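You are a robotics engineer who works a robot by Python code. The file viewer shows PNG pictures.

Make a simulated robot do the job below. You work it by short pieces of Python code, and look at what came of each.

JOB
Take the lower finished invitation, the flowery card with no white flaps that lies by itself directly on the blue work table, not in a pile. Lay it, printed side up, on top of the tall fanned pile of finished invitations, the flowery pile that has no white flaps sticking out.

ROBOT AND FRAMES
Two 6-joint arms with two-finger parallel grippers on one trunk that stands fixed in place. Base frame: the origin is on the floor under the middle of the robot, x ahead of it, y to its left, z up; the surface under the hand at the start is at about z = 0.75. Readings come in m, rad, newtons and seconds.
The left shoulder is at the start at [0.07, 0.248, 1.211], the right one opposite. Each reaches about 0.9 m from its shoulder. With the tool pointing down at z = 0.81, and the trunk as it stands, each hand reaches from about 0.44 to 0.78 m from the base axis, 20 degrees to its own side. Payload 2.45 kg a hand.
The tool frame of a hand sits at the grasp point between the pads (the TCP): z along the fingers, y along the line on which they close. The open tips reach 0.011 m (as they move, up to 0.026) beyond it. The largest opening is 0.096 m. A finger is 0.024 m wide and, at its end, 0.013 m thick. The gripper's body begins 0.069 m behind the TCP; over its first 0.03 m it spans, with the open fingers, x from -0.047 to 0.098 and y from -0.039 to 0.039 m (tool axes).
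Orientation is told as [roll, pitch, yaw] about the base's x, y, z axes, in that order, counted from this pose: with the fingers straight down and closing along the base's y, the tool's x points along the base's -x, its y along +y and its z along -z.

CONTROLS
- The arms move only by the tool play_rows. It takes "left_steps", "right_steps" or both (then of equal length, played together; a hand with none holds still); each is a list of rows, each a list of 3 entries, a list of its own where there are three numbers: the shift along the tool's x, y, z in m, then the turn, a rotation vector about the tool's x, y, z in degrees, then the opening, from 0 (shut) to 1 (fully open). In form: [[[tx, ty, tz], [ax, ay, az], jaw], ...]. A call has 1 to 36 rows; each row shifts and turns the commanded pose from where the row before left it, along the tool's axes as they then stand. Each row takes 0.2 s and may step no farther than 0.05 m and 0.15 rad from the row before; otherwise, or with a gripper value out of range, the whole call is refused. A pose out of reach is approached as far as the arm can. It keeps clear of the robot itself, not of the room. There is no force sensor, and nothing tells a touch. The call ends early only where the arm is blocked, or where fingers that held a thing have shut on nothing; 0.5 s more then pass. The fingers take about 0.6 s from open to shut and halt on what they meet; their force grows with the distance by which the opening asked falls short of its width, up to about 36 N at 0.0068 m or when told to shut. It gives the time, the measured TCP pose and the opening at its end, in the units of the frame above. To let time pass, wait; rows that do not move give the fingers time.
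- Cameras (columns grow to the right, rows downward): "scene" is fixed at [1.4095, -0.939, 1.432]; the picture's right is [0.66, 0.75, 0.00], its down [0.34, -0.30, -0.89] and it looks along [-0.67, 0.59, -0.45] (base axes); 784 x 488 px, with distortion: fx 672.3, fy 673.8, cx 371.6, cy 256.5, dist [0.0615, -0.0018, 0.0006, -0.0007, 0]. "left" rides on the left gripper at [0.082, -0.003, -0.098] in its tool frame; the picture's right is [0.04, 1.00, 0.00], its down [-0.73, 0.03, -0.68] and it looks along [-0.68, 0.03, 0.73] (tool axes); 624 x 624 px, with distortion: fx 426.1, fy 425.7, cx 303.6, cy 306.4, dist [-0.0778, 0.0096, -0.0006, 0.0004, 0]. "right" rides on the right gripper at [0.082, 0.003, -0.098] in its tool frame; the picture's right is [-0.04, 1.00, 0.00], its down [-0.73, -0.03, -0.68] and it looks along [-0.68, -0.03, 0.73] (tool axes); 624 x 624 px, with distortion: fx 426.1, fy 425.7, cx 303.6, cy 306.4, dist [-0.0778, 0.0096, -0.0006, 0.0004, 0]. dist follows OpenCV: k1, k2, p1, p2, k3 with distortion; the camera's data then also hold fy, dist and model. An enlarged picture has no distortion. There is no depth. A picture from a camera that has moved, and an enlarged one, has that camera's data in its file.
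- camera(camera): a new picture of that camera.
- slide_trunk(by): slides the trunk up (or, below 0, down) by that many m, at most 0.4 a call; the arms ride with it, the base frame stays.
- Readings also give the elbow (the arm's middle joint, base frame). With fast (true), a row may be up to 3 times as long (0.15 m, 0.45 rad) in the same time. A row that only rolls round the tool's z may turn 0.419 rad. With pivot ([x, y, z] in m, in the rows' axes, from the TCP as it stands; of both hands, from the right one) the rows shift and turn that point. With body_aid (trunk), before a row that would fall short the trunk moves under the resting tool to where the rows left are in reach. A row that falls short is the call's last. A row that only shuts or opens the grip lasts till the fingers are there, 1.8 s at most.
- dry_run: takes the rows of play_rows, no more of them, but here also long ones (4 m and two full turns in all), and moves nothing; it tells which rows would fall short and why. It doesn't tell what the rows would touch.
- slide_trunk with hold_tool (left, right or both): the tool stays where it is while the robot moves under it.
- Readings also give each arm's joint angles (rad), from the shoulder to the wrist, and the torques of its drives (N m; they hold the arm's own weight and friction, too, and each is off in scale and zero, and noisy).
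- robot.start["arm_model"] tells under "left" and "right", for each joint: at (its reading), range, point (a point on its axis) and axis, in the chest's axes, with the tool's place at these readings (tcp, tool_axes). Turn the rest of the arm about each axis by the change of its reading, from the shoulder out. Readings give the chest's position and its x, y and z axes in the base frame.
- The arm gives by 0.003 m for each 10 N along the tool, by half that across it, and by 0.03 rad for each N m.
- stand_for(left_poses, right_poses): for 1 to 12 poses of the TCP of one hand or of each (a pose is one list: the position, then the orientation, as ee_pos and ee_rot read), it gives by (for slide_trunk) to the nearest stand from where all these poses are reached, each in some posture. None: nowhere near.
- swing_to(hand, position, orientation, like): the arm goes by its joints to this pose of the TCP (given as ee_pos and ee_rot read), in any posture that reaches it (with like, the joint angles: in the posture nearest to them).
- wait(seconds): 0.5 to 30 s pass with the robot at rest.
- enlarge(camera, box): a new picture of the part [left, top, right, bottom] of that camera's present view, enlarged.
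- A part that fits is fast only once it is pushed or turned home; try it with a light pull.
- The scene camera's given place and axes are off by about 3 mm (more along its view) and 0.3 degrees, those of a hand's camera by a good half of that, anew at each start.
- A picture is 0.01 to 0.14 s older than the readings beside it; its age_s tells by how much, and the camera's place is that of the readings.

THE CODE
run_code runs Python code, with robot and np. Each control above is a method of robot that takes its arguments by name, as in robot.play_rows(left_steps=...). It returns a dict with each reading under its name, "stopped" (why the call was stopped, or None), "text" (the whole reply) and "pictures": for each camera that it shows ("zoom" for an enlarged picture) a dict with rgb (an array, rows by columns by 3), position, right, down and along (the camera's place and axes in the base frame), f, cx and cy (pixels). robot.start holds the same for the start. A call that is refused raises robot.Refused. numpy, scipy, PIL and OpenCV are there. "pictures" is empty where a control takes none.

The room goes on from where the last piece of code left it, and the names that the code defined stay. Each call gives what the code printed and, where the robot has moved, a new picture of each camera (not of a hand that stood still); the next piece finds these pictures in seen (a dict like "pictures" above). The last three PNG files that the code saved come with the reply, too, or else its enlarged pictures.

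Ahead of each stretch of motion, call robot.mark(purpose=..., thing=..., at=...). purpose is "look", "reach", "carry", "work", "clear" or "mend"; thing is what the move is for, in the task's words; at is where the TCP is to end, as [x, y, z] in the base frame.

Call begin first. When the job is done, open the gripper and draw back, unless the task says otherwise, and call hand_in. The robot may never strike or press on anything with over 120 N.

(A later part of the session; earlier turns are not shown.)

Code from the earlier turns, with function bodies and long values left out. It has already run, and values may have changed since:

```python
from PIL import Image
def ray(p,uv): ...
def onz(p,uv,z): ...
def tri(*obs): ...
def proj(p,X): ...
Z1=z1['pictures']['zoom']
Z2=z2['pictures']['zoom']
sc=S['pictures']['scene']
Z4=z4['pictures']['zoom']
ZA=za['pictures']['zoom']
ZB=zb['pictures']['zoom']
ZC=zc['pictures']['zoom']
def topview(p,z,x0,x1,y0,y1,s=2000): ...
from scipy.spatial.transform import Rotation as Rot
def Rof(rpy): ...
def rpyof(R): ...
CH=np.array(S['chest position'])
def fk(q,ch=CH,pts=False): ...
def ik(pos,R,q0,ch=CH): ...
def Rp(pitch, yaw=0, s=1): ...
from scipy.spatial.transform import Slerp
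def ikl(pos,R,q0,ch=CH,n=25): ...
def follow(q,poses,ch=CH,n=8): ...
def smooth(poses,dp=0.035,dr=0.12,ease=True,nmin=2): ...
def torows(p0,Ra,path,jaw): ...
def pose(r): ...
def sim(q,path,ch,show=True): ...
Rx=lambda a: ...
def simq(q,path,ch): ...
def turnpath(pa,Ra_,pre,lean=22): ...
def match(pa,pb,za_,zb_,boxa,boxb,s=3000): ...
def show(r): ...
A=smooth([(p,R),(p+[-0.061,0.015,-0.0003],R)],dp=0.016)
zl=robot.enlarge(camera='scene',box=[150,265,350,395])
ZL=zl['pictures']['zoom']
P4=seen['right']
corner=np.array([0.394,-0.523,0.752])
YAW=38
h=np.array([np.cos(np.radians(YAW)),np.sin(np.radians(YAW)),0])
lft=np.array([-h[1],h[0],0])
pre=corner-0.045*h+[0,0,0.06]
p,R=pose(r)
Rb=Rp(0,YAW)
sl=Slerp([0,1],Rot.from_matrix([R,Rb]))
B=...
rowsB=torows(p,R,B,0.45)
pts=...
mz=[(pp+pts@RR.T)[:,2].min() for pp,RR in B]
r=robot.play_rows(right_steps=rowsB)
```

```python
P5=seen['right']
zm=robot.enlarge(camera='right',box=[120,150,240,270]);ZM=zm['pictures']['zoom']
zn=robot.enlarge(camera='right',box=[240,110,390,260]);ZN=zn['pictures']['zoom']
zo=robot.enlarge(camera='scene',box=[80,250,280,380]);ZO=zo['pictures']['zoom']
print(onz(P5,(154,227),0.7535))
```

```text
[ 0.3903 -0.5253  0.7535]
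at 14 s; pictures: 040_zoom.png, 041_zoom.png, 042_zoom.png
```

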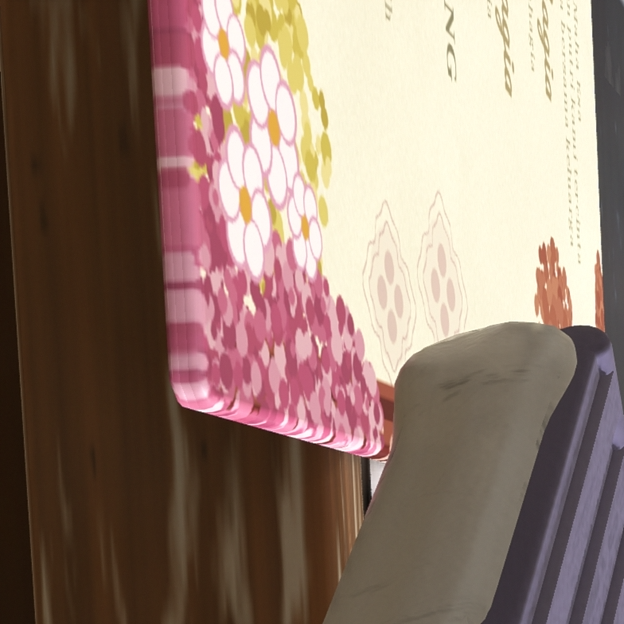

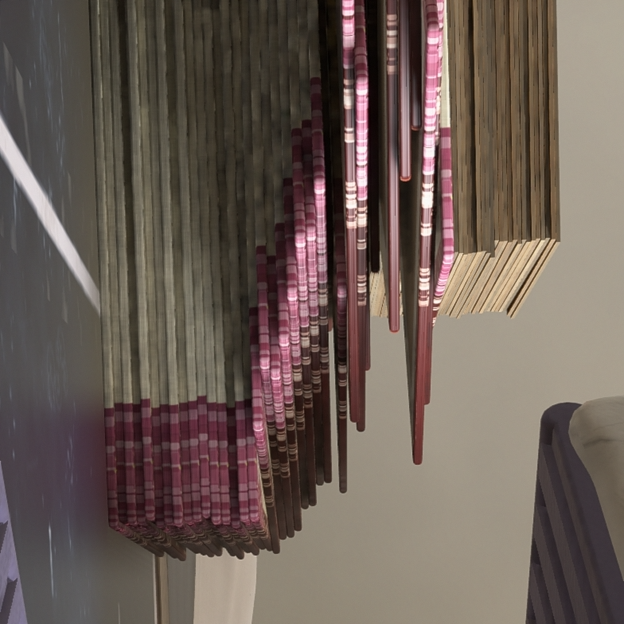

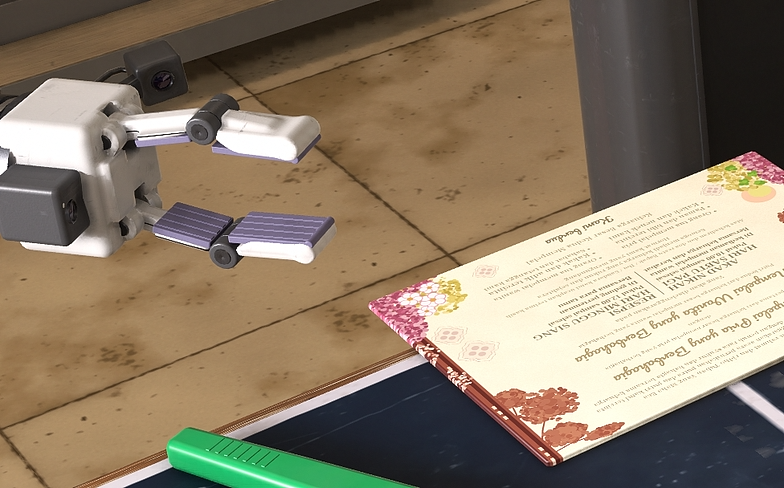

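```python
print(tri((ZM,(207,404)),(ZO,(369,305))))
r=robot.slide_trunk(by=-0.059);show(r);r6=r
zp=robot.enlarge(camera='right',box=[190,90,430,330]);ZP=zp['pictures']['zoom']
```

```text
(array([ 0.3992, -0.5217,  0.7534]), [0.0031, 0.0031])
stopped None
time_s 15.5
right_ee_pos [0.3563, -0.5494, 0.7533]
right_ee_rot [1.57, -0.001, -0.909]
right_gripper_width 0.0426
right_joint angles [1.162, 1.007, 0.0, 1.248, 1.541, -1.916, -1.494]
right_joint torques [8.28, 9.54, -0.65, -3.44, 0.01, -1.0, 0.09]
chest position [0.0035, -0.0017, 1.1518]
at 16 s; pictures: scene, right, left, 044_zoom.png
```

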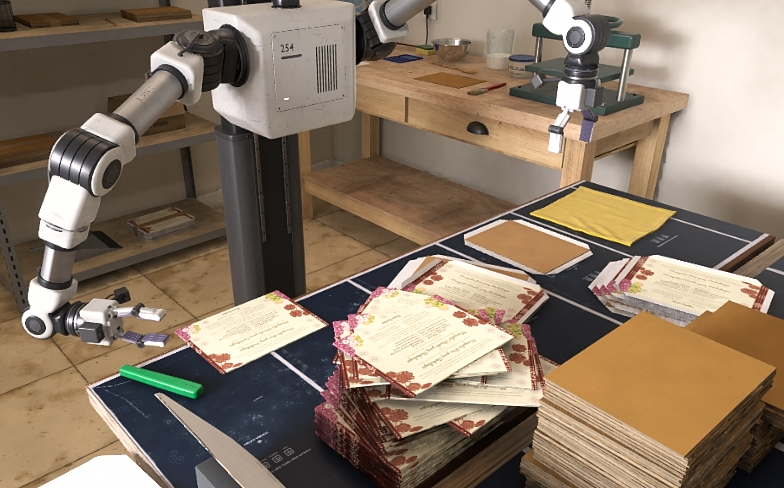

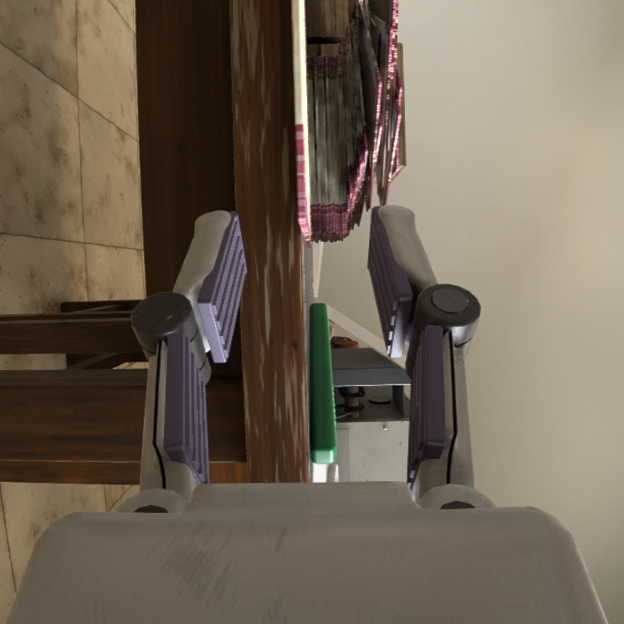

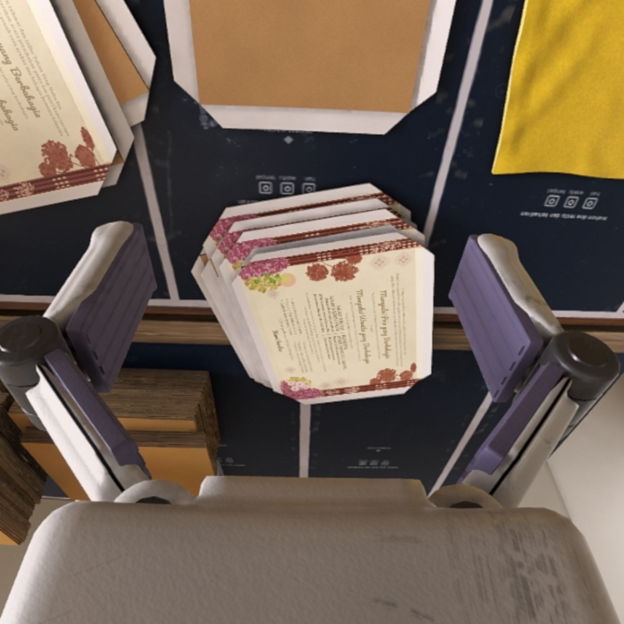

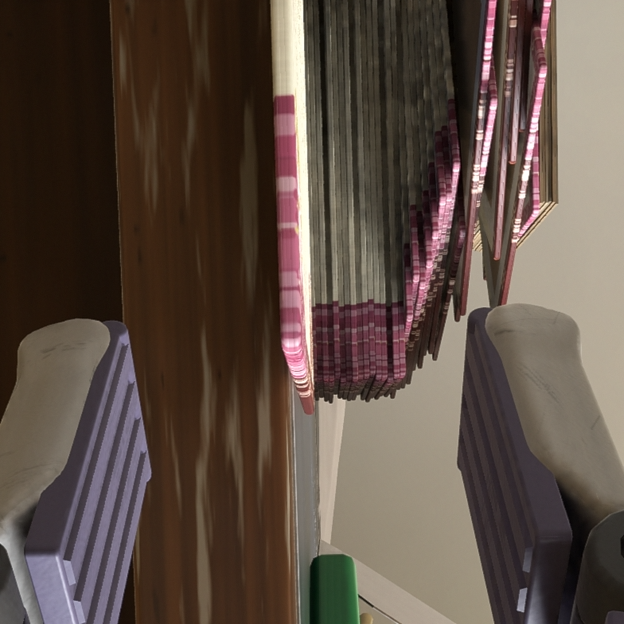

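```python
print('corner top',tri((ZM,(205,402)),(ZP,(301,358))),'bottom',tri((ZM,(178,403)),(ZP,(283,358))))
P6=seen['right']
print('pink end',tri((P5,(153,131)),(ZP,(293,96))))
print('pile base corner',tri((ZN,(107,525)),(ZP,(316,392))))
for uv in [(364,480),(366,470)]: print('edge',onz(ZM,uv,0.750))
# pile top corner ray
o,v=ray(ZN,(453,252));t=(0.741-o[0])/v[0];print(o+v*t)
print(tri((ZN,(453,252)),(ZB,(79,378))),tri((ZN,(453,252)),(ZA,(80,409))))
print('3rd far corner',tri((ZN,(421,463)),(ZC,(208,338))),tri((ZN,(421,463)),(Z4,(97,377))))
```

```text
corner top (array([ 0.3982, -0.5252,  0.7522]), [0.0009, 0.0009]) bottom (array([ 0.4001, -0.525 ,  0.7493]), [0.0008, 0.0008])
pink end (array([ 0.3975, -0.4869,  0.7521]), [0.0, 0.0])
pile base corner (array([ 0.7654, -0.5011,  0.7527]), [0.0026, 0.0026])
edge [ 0.4471 -0.5271  0.75  ]
edge [ 0.4479 -0.526   0.75  ]
[ 0.741  -0.4262  0.8587]
(array([ 0.7374, -0.4272,  0.8584]), [0.0001, 0.0001]) (array([ 0.7444, -0.4246,  0.86  ]), [0.0013, 0.0013])
3rd far corner (array([ 0.8304, -0.4744,  0.8552]), [0.0017, 0.0017]) (array([ 0.8847, -0.4713,  0.8579]), [0.0017, 0.0017])
at 16 s; pictures: none, as the robot has not moved
```

```python
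corner=np.array([0.3972,-0.525,0.7523])
G=corner+0.002*lft+0.001*h
p,R=pose(r)
robot.mark(purpose='reach',thing='the lower finished invitation',at=G.tolist())
A=smooth([(p,R),(G,Rb)],dp=0.016)
r=robot.play_rows(right_steps=torows(p,R,A,np.linspace(0.42,0.25,len(A))));show(r);r7=r;print(G)
_=robot.enlarge(camera='scene',box=[120,290,250,371])
```

```text
stopped None
time_s 17.2
right_ee_pos [0.3974, -0.522, 0.7523]
right_ee_rot [1.571, -0.005, -0.906]
right_gripper_width 0.0245
right_joint angles [1.227, 0.949, 0.0, 1.29, 1.58, -1.85, -1.501]
right_joint torques [9.48, 8.85, -0.78, -2.86, -0.11, -0.94, 0.02]
chest position [0.004, -0.0021, 1.152]
[ 0.3968 -0.5228  0.7523]
at 17 s; pictures: scene, right, 047_zoom.png
```

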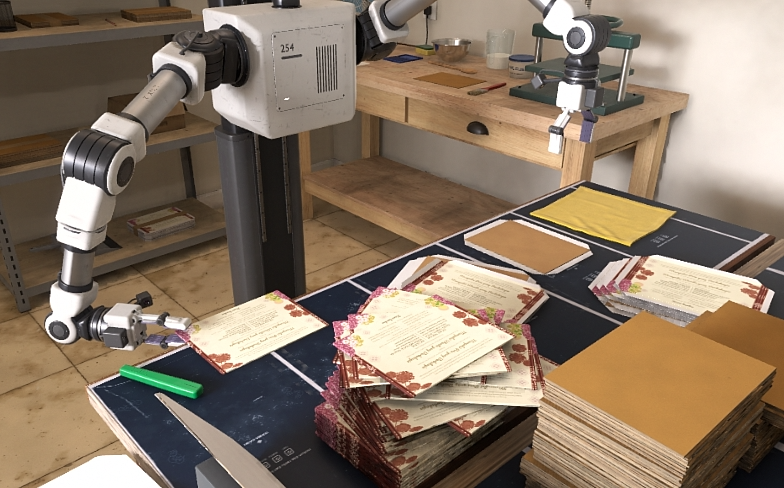

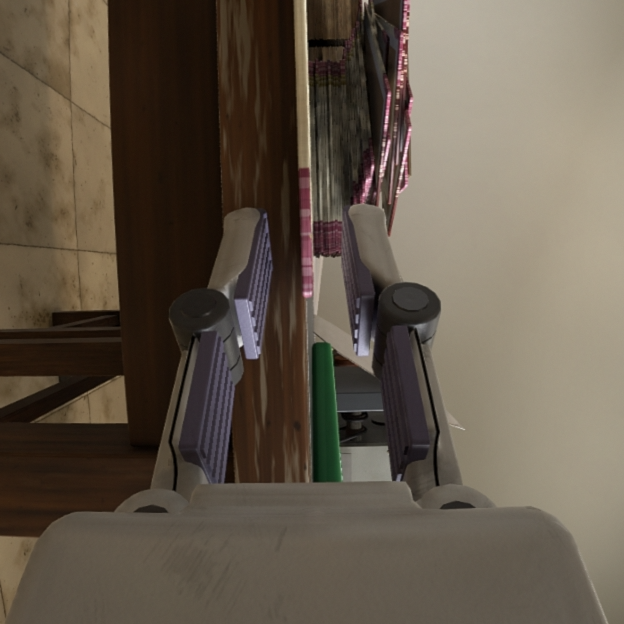

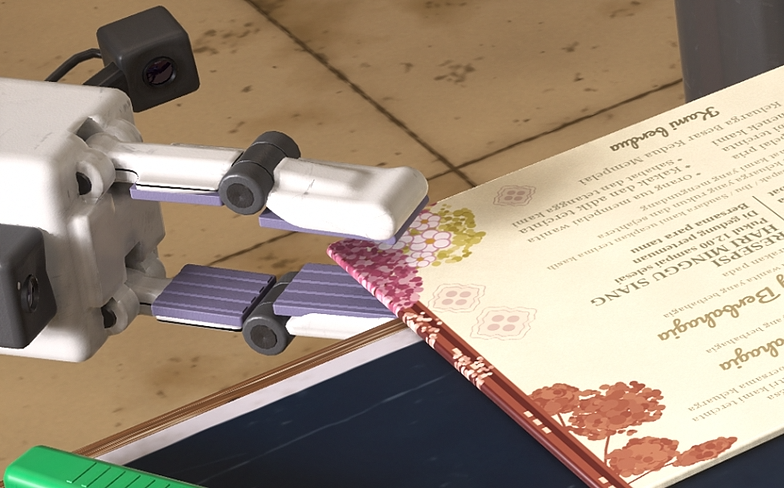

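```python
r=robot.play_rows(right_steps=[[[0,0,0],[0,0,0],0.0]]);show(r);r8=r
p,R=pose(r)
robot.mark(purpose='carry',thing='the lower finished invitation',at=[0.722,-0.445,0.86])
A=smooth([(p,R),(p+[0,0,0.012],Rb),(p+[0.012,0.003,0.05],Rb)],dp=0.018)
r=robot.play_rows(right_steps=torows(p,R,A,0));show(r);r9=r
zq=robot.enlarge(camera='scene',box=[130,250,350,387]);ZQ=zq['pictures']['zoom']
```

```text
stopped None
time_s 18.0
right_ee_pos [0.3969, -0.5225, 0.7515]
right_ee_rot [1.57, -0.001, -0.908]
right_gripper_width 0.0034
right_joint angles [1.23, 0.951, 0.0, 1.292, 1.576, -1.847, -1.499]
right_joint torques [9.99, 8.8, -0.87, -3.06, -0.05, -1.02, 0.05]
chest position [0.004, -0.0021, 1.152]
stopped None
time_s 19.4
right_ee_pos [0.4092, -0.5185, 0.7996]
right_ee_rot [1.565, -0.002, -0.906]
right_gripper_width 0.0034
right_joint angles [1.501, 1.108, 0.0, 1.456, 1.377, -1.646, -1.503]
right_joint torques [8.98, 1.36, -0.65, -3.14, 0.0, -1.18, 0.07]
chest position [0.0039, -0.0022, 1.152]
at 19 s; pictures: scene, right, 051_zoom.png
```

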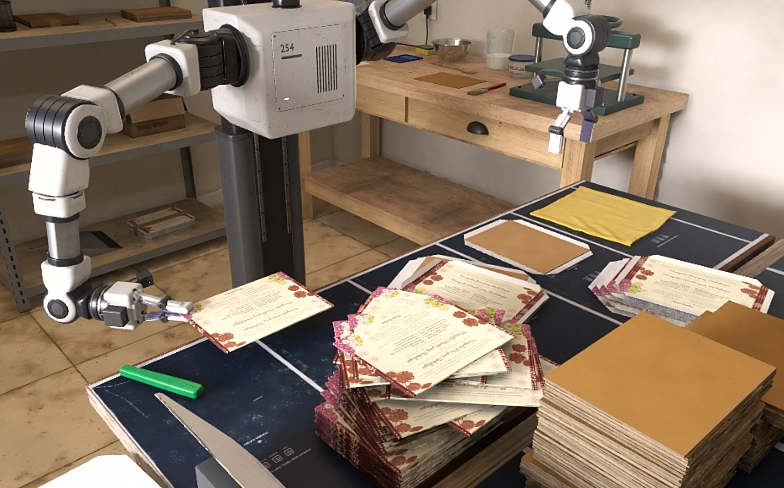

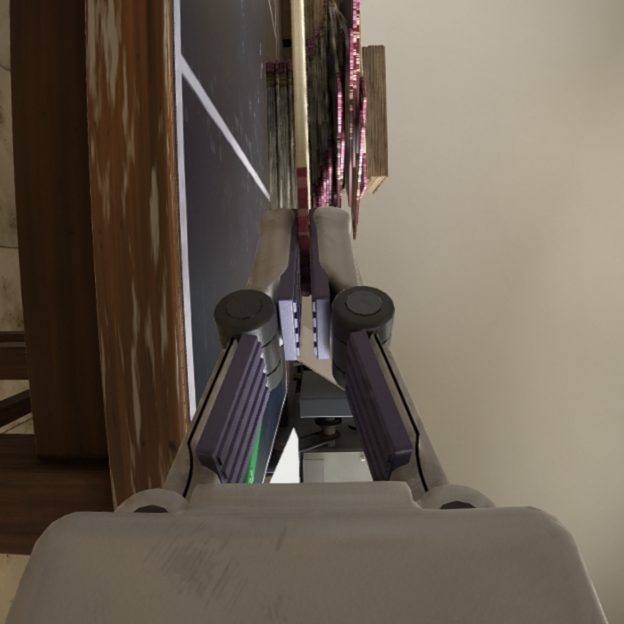

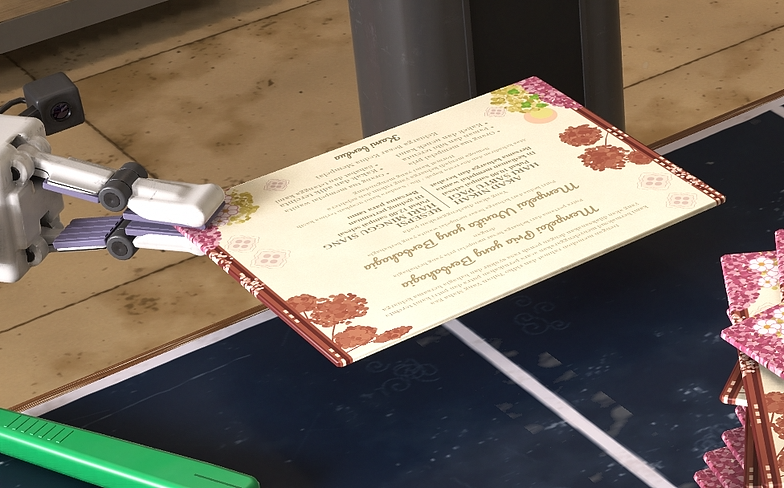

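```python
for uv in [(175,226),(534,76),(725,198),(343,362)]: print(onz(ZQ,uv,0.8012))
p,R=pose(r);chn=np.array(r['chest position'])
hov=np.array([0.720,-0.444,0.885])
C=smooth([(p,R),((0.44,-0.525,0.865),Rb),((0.52,-0.505,0.89),Rb),(hov,Rb)],dp=0.03)
q=sim(np.array(r['right_joint angles']),C+[(hov-[0,0,0.026],Rb)],chn)
rowsC=torows(p,R,C,0)
print(robot.dry_run(right_steps=rowsC)['text'])
```

```text
[ 0.4219 -0.5148  0.8012]
[ 0.41   -0.2913  0.8012]
[ 0.5823 -0.2942  0.8012]
[ 0.5793 -0.5134  0.8012]
[ 0.412 -0.521  0.811] [ 1.55  1.14  0.    1.46  1.34 -1.6  -1.48] 0.0 step 0.05 elb [ 0.23 -0.59  1.12]
[ 0.418 -0.523  0.832] [ 1.69  1.22  0.    1.5   1.25 -1.49 -1.43] 0.0 step 0.14 elb [ 0.2  -0.6   1.14]
[ 0.432 -0.525  0.856] [ 1.87  1.32  0.    1.54  1.13 -1.35 -1.36] 0.0 step 0.18 elb [ 0.17 -0.61  1.15]
[ 0.449 -0.524  0.871] [ 1.95  1.33  0.    1.55  1.11 -1.29 -1.31] 0.0 step 0.08 elb [ 0.16 -0.61  1.16]
[ 0.474 -0.518  0.882] [ 1.95  1.27  0.    1.54  1.17 -1.28 -1.3 ] 0.0 step 0.06 elb [ 0.19 -0.61  1.17]
[ 0.503 -0.51   0.889] [ 1.92  1.17  0.    1.52  1.27 -1.31 -1.3 ] 0.0 step 0.1 elb [ 0.22 -0.59  1.17]
[ 0.531 -0.502  0.89 ] [ 1.87  1.07  0.    1.48  1.37 -1.35 -1.3 ] 0.0 step 0.1 elb [ 0.25 -0.58  1.18]
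[ 0.557 -0.495  0.89 ] [ 1.82  0.98  0.    1.43  1.45 -1.39 -1.28] 0.0 step 0.09 elb [ 0.28 -0.56  1.17]
[ 0.584 -0.487  0.89 ] [ 1.78  0.9   0.    1.38  1.53 -1.41 -1.24] 0.0 step 0.08 elb [ 0.3  -0.54  1.17]
[ 0.61  -0.479  0.89 ] [ 1.74  0.83  0.    1.31  1.6  -1.42 -1.2 ] 0.0 step 0.07 elb [ 0.32 -0.53  1.17]
[ 0.637 -0.471  0.889] [ 1.71  0.76  0.    1.24  1.67 -1.42 -1.16] 0.0 step 0.07 elb [ 0.34 -0.51  1.16]
[ 0.664 -0.462  0.888] [ 1.66  0.7   0.    1.15  1.73 -1.42 -1.1 ] 0.0 step 0.09 elb [ 0.36 -0.49  1.15]
[ 0.691 -0.454  0.887] [ 1.62  0.64  0.    1.05  1.79 -1.41 -1.04] 0.0 step 0.1 elb [ 0.37 -0.47  1.14]
[ 0.71  -0.447  0.886] [ 1.58  0.6   0.    0.97  1.82 -1.39 -0.99] 0.0 step 0.08 elb [ 0.38 -0.46  1.12]
[ 0.72  -0.444  0.885] [ 1.56  0.58  0.    0.93  1.84 -1.38 -0.96] 0.0 step 0.05 elb [ 0.38 -0.45  1.12]
[ 0.72  -0.444  0.859] [ 1.46  0.56  0.    0.83  1.89 -1.4  -0.94] 0.0 step 0.1 elb [ 0.38 -0.45  1.09]
every row is in reach
at 19 s; pictures: scene
```

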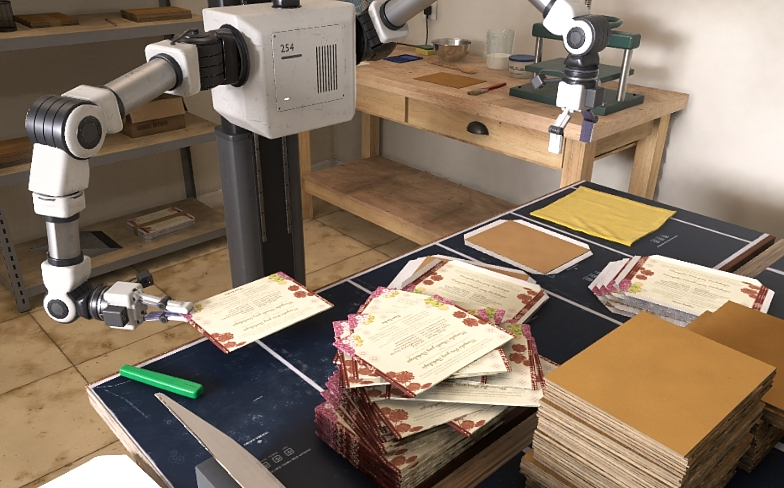

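```python
r=robot.play_rows(right_steps=rowsC);show(r);r10=r
zr=robot.enlarge(camera='scene',box=[270,265,520,420]);ZR=zr['pictures']['zoom']
zs=robot.enlarge(camera='right',box=[130,60,410,340]);ZS=zs['pictures']['zoom']
```

```text
stopped None
time_s 23.4
right_ee_pos [0.7182, -0.4438, 0.8877]
right_ee_rot [1.572, 0.003, -0.911]
right_gripper_width 0.0034
right_joint angles [1.597, 0.595, 0.0, 0.984, 1.826, -1.386, -0.991]
right_joint torques [18.42, 0.12, -0.64, -8.17, 0.55, -0.99, 0.05]
chest position [0.0058, -0.0022, 1.1519]
at 23 s; pictures: scene, right, 056_zoom.png, 057_zoom.png
```

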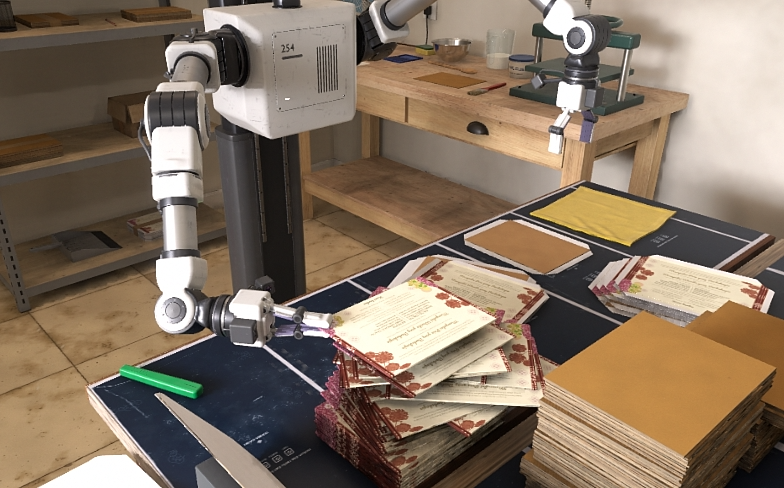

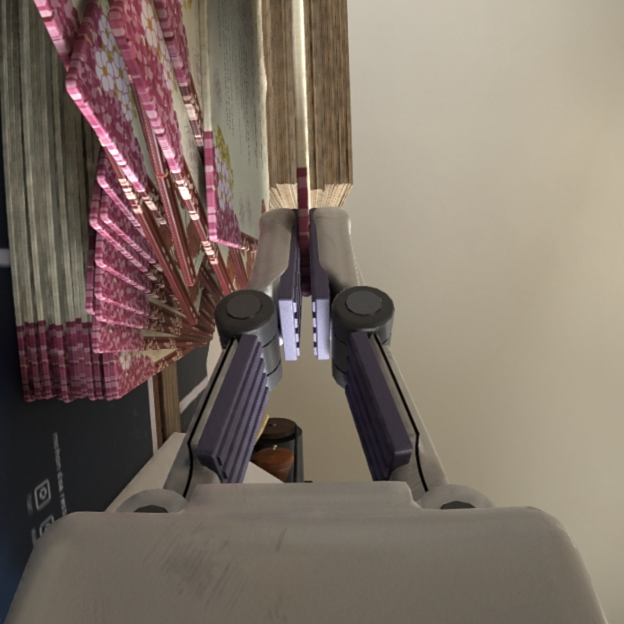

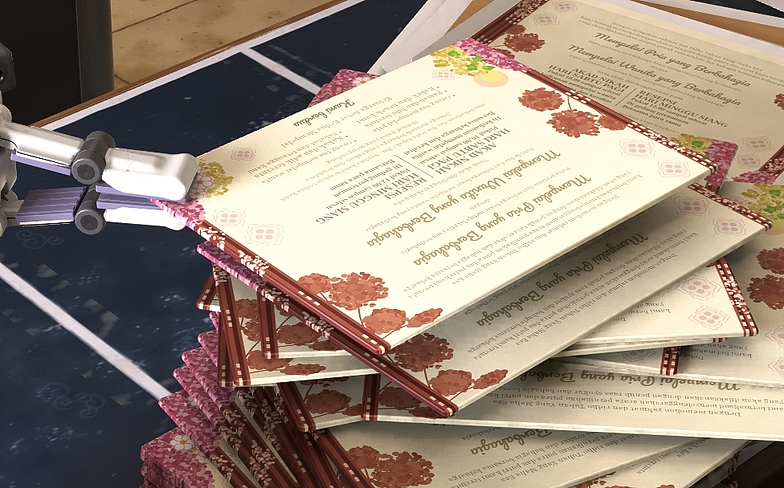

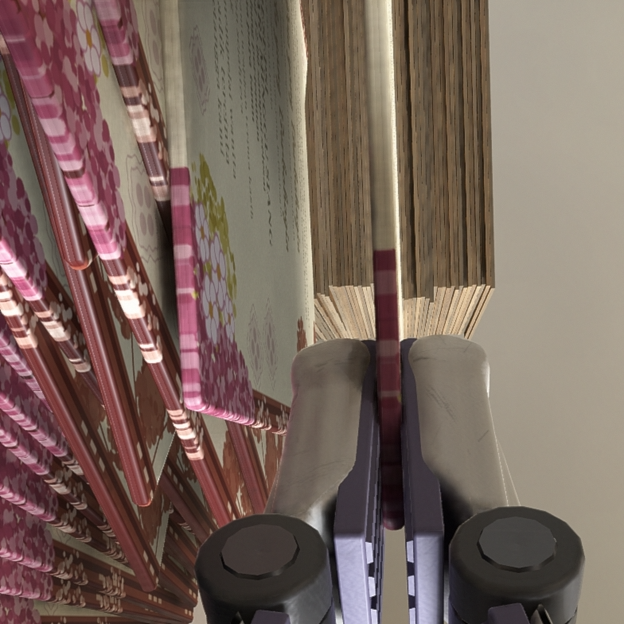

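```python
P10=seen['right']
print('corner',tri((ZS,(200,405)),(ZA,(80,409))),tri((ZS,(200,405)),(ZB,(79,378))))
print('pinkend',tri((ZS,(189,168)),(ZB,(230,372))),tri((ZS,(189,168)),(ZA,(205,354))))
print('3rd band',tri((ZS,(125,258)),(ZB,(162,313))),tri((ZS,(125,258)),(ZA,(93,375))))
for z in (0.857,0.859,0.861):
    print(z,onz(ZS,(200,405),z),onz(ZS,(189,168),z),onz(ZS,(180,0),z))
    print('  3rd',onz(ZS,(125,258),z-0.0064),onz(ZS,(200,440),z-0.0064),onz(ZS,(230,515),z-0.0064))
print('4th',onz(ZS,(92,262),0.846),'5th',onz(ZS,(152,500),0.843),onz(ZS,(30,60),0.843),'low',onz(ZS,(160,585),0.83),onz(ZS,(20,280),0.83))
p,R=pose(r)
for s in (-1,1): print('tip',p+R@[s*0.012,0,0.026])
```

```text
corner (array([ 0.7436, -0.4261,  0.8587]), [0.0033, 0.0033]) (array([ 0.7377, -0.4282,  0.8581]), [0.0009, 0.0009])
pinkend (array([ 0.7382, -0.3912,  0.8578]), [0.0013, 0.0013]) (array([ 0.7465, -0.3873,  0.8587]), [0.0035, 0.0035])
3rd band (array([ 0.7221, -0.4085,  0.8519]), [0.0012, 0.0012]) (array([ 0.7261, -0.407 ,  0.8524]), [0.0023, 0.0023])
0.857 [ 0.742  -0.4288  0.857 ] [ 0.7427 -0.391   0.857 ] [ 0.7424 -0.3654  0.857 ]
  3rd [ 0.727  -0.4085  0.8506] [ 0.7684 -0.4333  0.8506] [ 0.7935 -0.4489  0.8506]
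0.859 [ 0.7333 -0.4295  0.859 ] [ 0.734 -0.394  0.859] [ 0.7337 -0.3698  0.859 ]
  3rd [ 0.7204 -0.4101  0.8526] [ 0.7597 -0.4337  0.8526] [ 0.7836 -0.4485  0.8526]
0.861 [ 0.7246 -0.4302  0.861 ] [ 0.7252 -0.3969  0.861 ] [ 0.725  -0.3742  0.861 ]
  3rd [ 0.7138 -0.4117  0.8546] [ 0.7511 -0.4341  0.8546] [ 0.7738 -0.4481  0.8546]
4th [ 0.7262 -0.4091  0.846 ] 5th [ 0.7602 -0.4443  0.843 ] [ 0.7156 -0.3855  0.843 ] low [ 0.8081 -0.4656  0.83  ] [ 0.7389 -0.4084  0.83  ]
tip [ 0.7461 -0.4373  0.8877]
tip [ 0.7314 -0.4184  0.8878]
at 23 s; pictures: none, as the robot has not moved
```

```python
p,R=pose(r)
PL=np.array([0.7140,-0.4470,0.8597])
robot.mark(purpose='carry',thing='the lower finished invitation',at=PL.tolist())
A=smooth([(p,R),(PL+[0,0,0.018],Rb),(PL,Rb)],dp=0.009)
r=robot.play_rows(right_steps=torows(p,R,A,0));show(r);r11=r
zt=robot.enlarge(camera='scene',box=[270,265,520,420])
zu=robot.enlarge(camera='right',box=[170,60,450,340])
```

```text
stopped None
time_s 25.1
right_ee_pos [0.7152, -0.4478, 0.8582]
right_ee_rot [1.573, 0.002, -0.909]
right_gripper_width 0.0034
right_joint angles [1.491, 0.578, 0.0, 0.883, 1.873, -1.419, -0.97]
right_joint torques [18.19, 1.72, -0.78, -8.22, 0.53, -0.73, 0.05]
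chest position [0.0056, -0.0022, 1.1519]
at 25 s; pictures: scene, right, 060_zoom.png, 061_zoom.png
```

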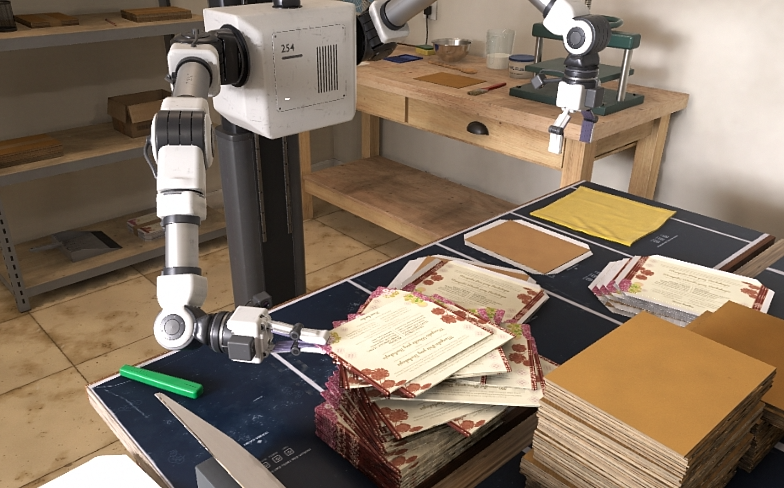

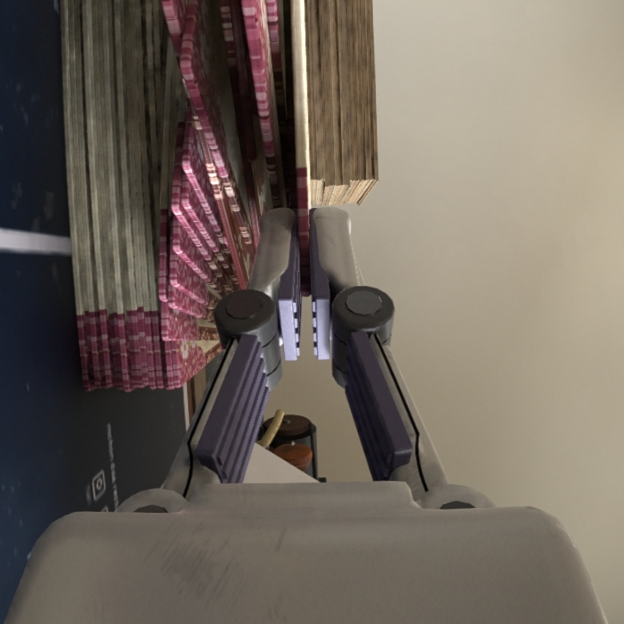

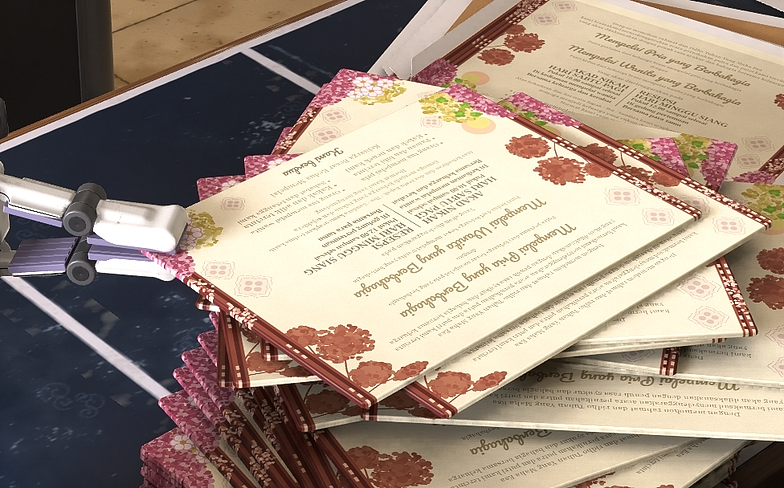

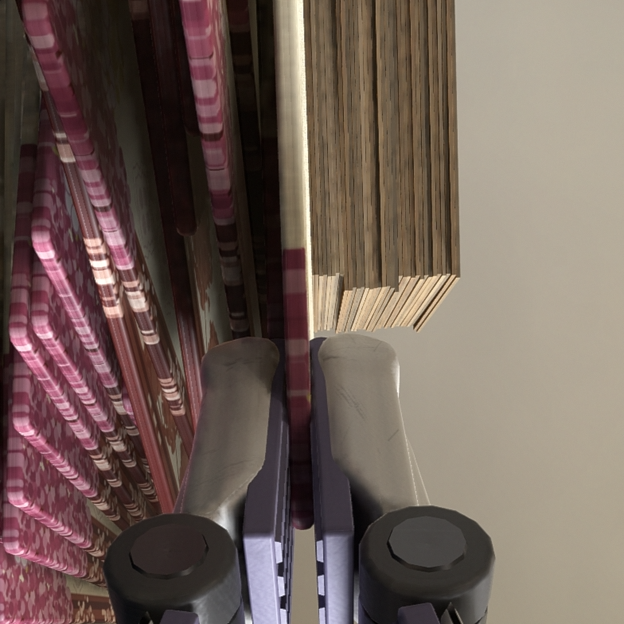

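```python
p,R=pose(r)
end=p-0.14*h+[0,0,0.06]
robot.mark(purpose='clear',thing='the lower finished invitation',at=end.tolist())
A=smooth([(p,R),(p-0.045*h,R),(end,R)],dp=0.022)
dist=np.array([(p-a)@h for a,_ in A]);jaw=np.clip(0.22+(dist-0.03)/0.08*0.78,0.22,1)
r=robot.play_rows(right_steps=[[[0,0,0],[0,0,0],0.22]]+torows(p,R,A,jaw));show(r);r12=r
zv=robot.enlarge(camera='scene',box=[290,260,570,488]);ZV=zv['pictures']['zoom']
zw=robot.enlarge(camera='right',box=[60,0,340,280])
```

```text
stopped None
time_s 28.1
right_ee_pos [0.6068, -0.5367, 0.9166]
right_ee_rot [1.573, 0.002, -0.906]
right_gripper_width 0.0961
right_joint angles [1.805, 0.934, 0.0, 1.21, 1.468, -1.417, -1.061]
right_joint torques [13.62, -5.99, -0.86, -6.96, 0.56, -0.86, 0.05]
chest position [0.005, -0.0027, 1.1521]
at 28 s; pictures: scene, right, 064_zoom.png, 065_zoom.png
```

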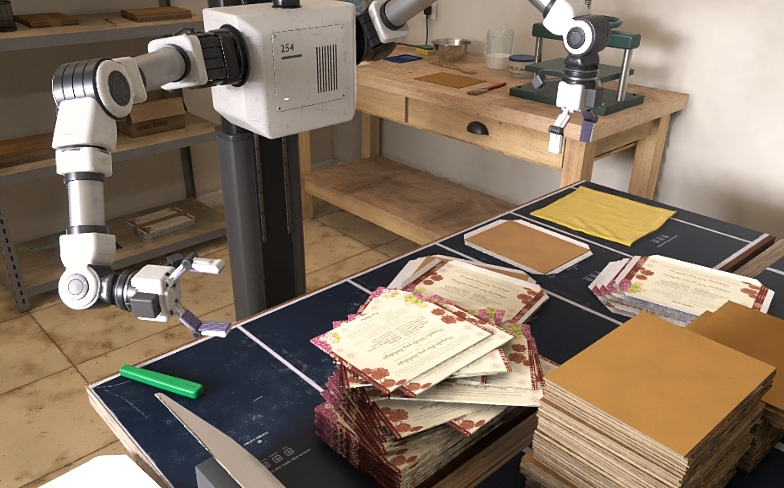

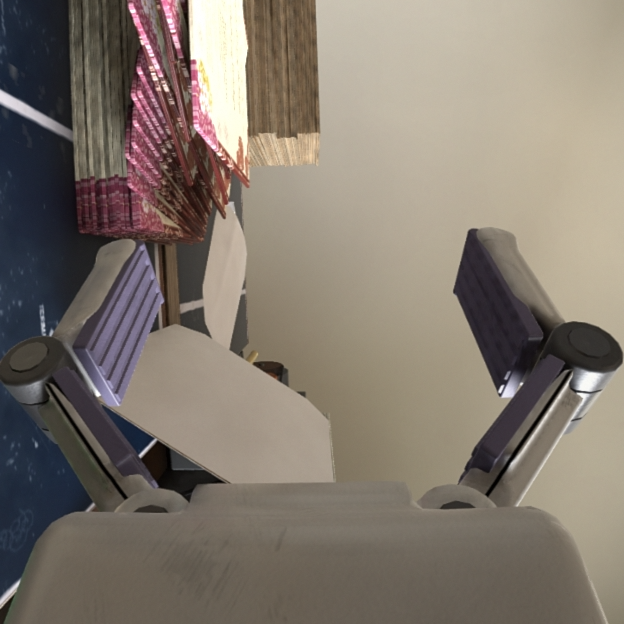

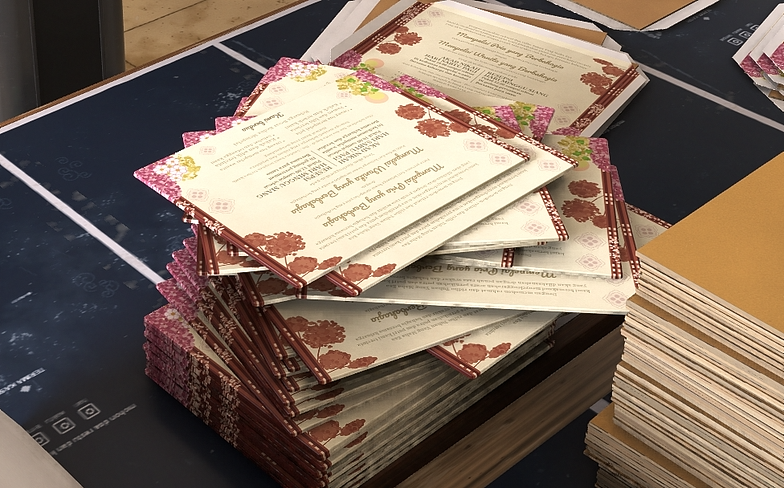

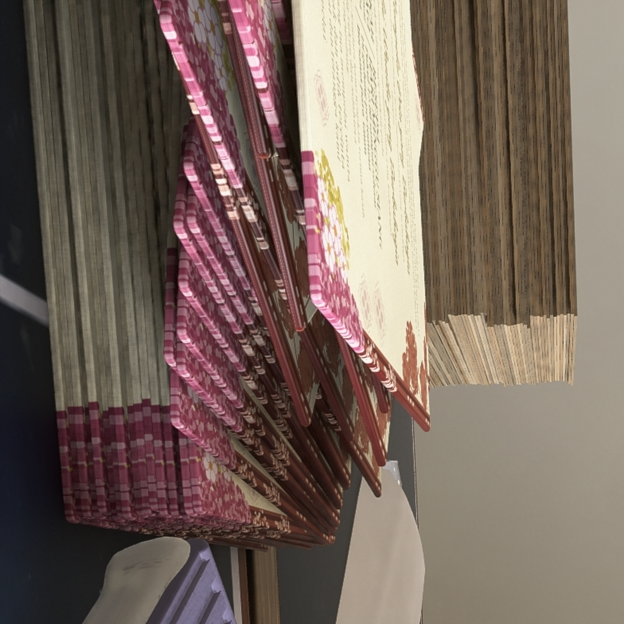

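```python
a=np.array([onz(ZV,uv,0.860) for uv in [(134,172),(359,68),(530,155),(303,285)]])
b=np.array([onz(Z2,uv,0.857) for uv in [(185,180),(405,75),(578,161),(357,293)]])
print(a,a.mean(0),b.mean(0),np.linalg.norm((a.mean(0)-b.mean(0))[:2]))
d=np.abs(seen['scene']['rgb'].astype(int)-sc['rgb'].astype(int)).sum(2)
Image.fromarray(np.clip(d*2,0,255).astype(np.uint8)).save('diff.png')
```

```text
[[ 0.7134 -0.4434  0.86  ]
 [ 0.7147 -0.2231  0.86  ]
 [ 0.8836 -0.2199  0.86  ]
 [ 0.8834 -0.4404  0.86  ]] [ 0.7988 -0.3317  0.86  ] [ 0.8253 -0.3088  0.857 ] 0.035053749991285583
at 28 s; pictures: diff.png
```

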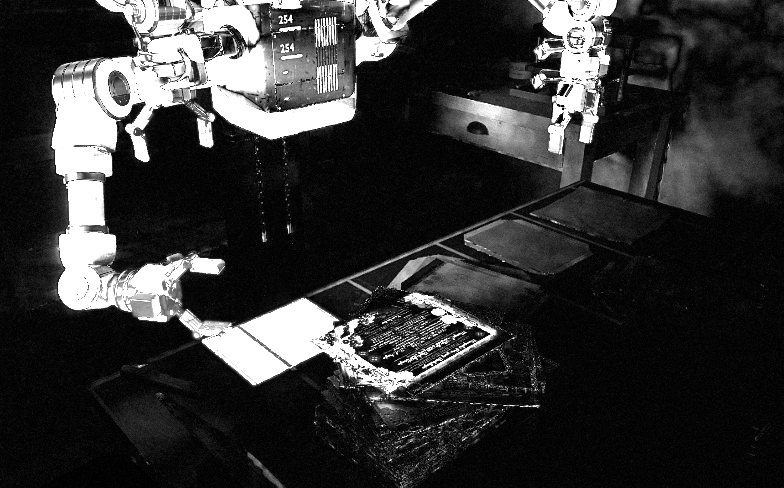

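Request:
hand_in()

```text
Handed in.
```

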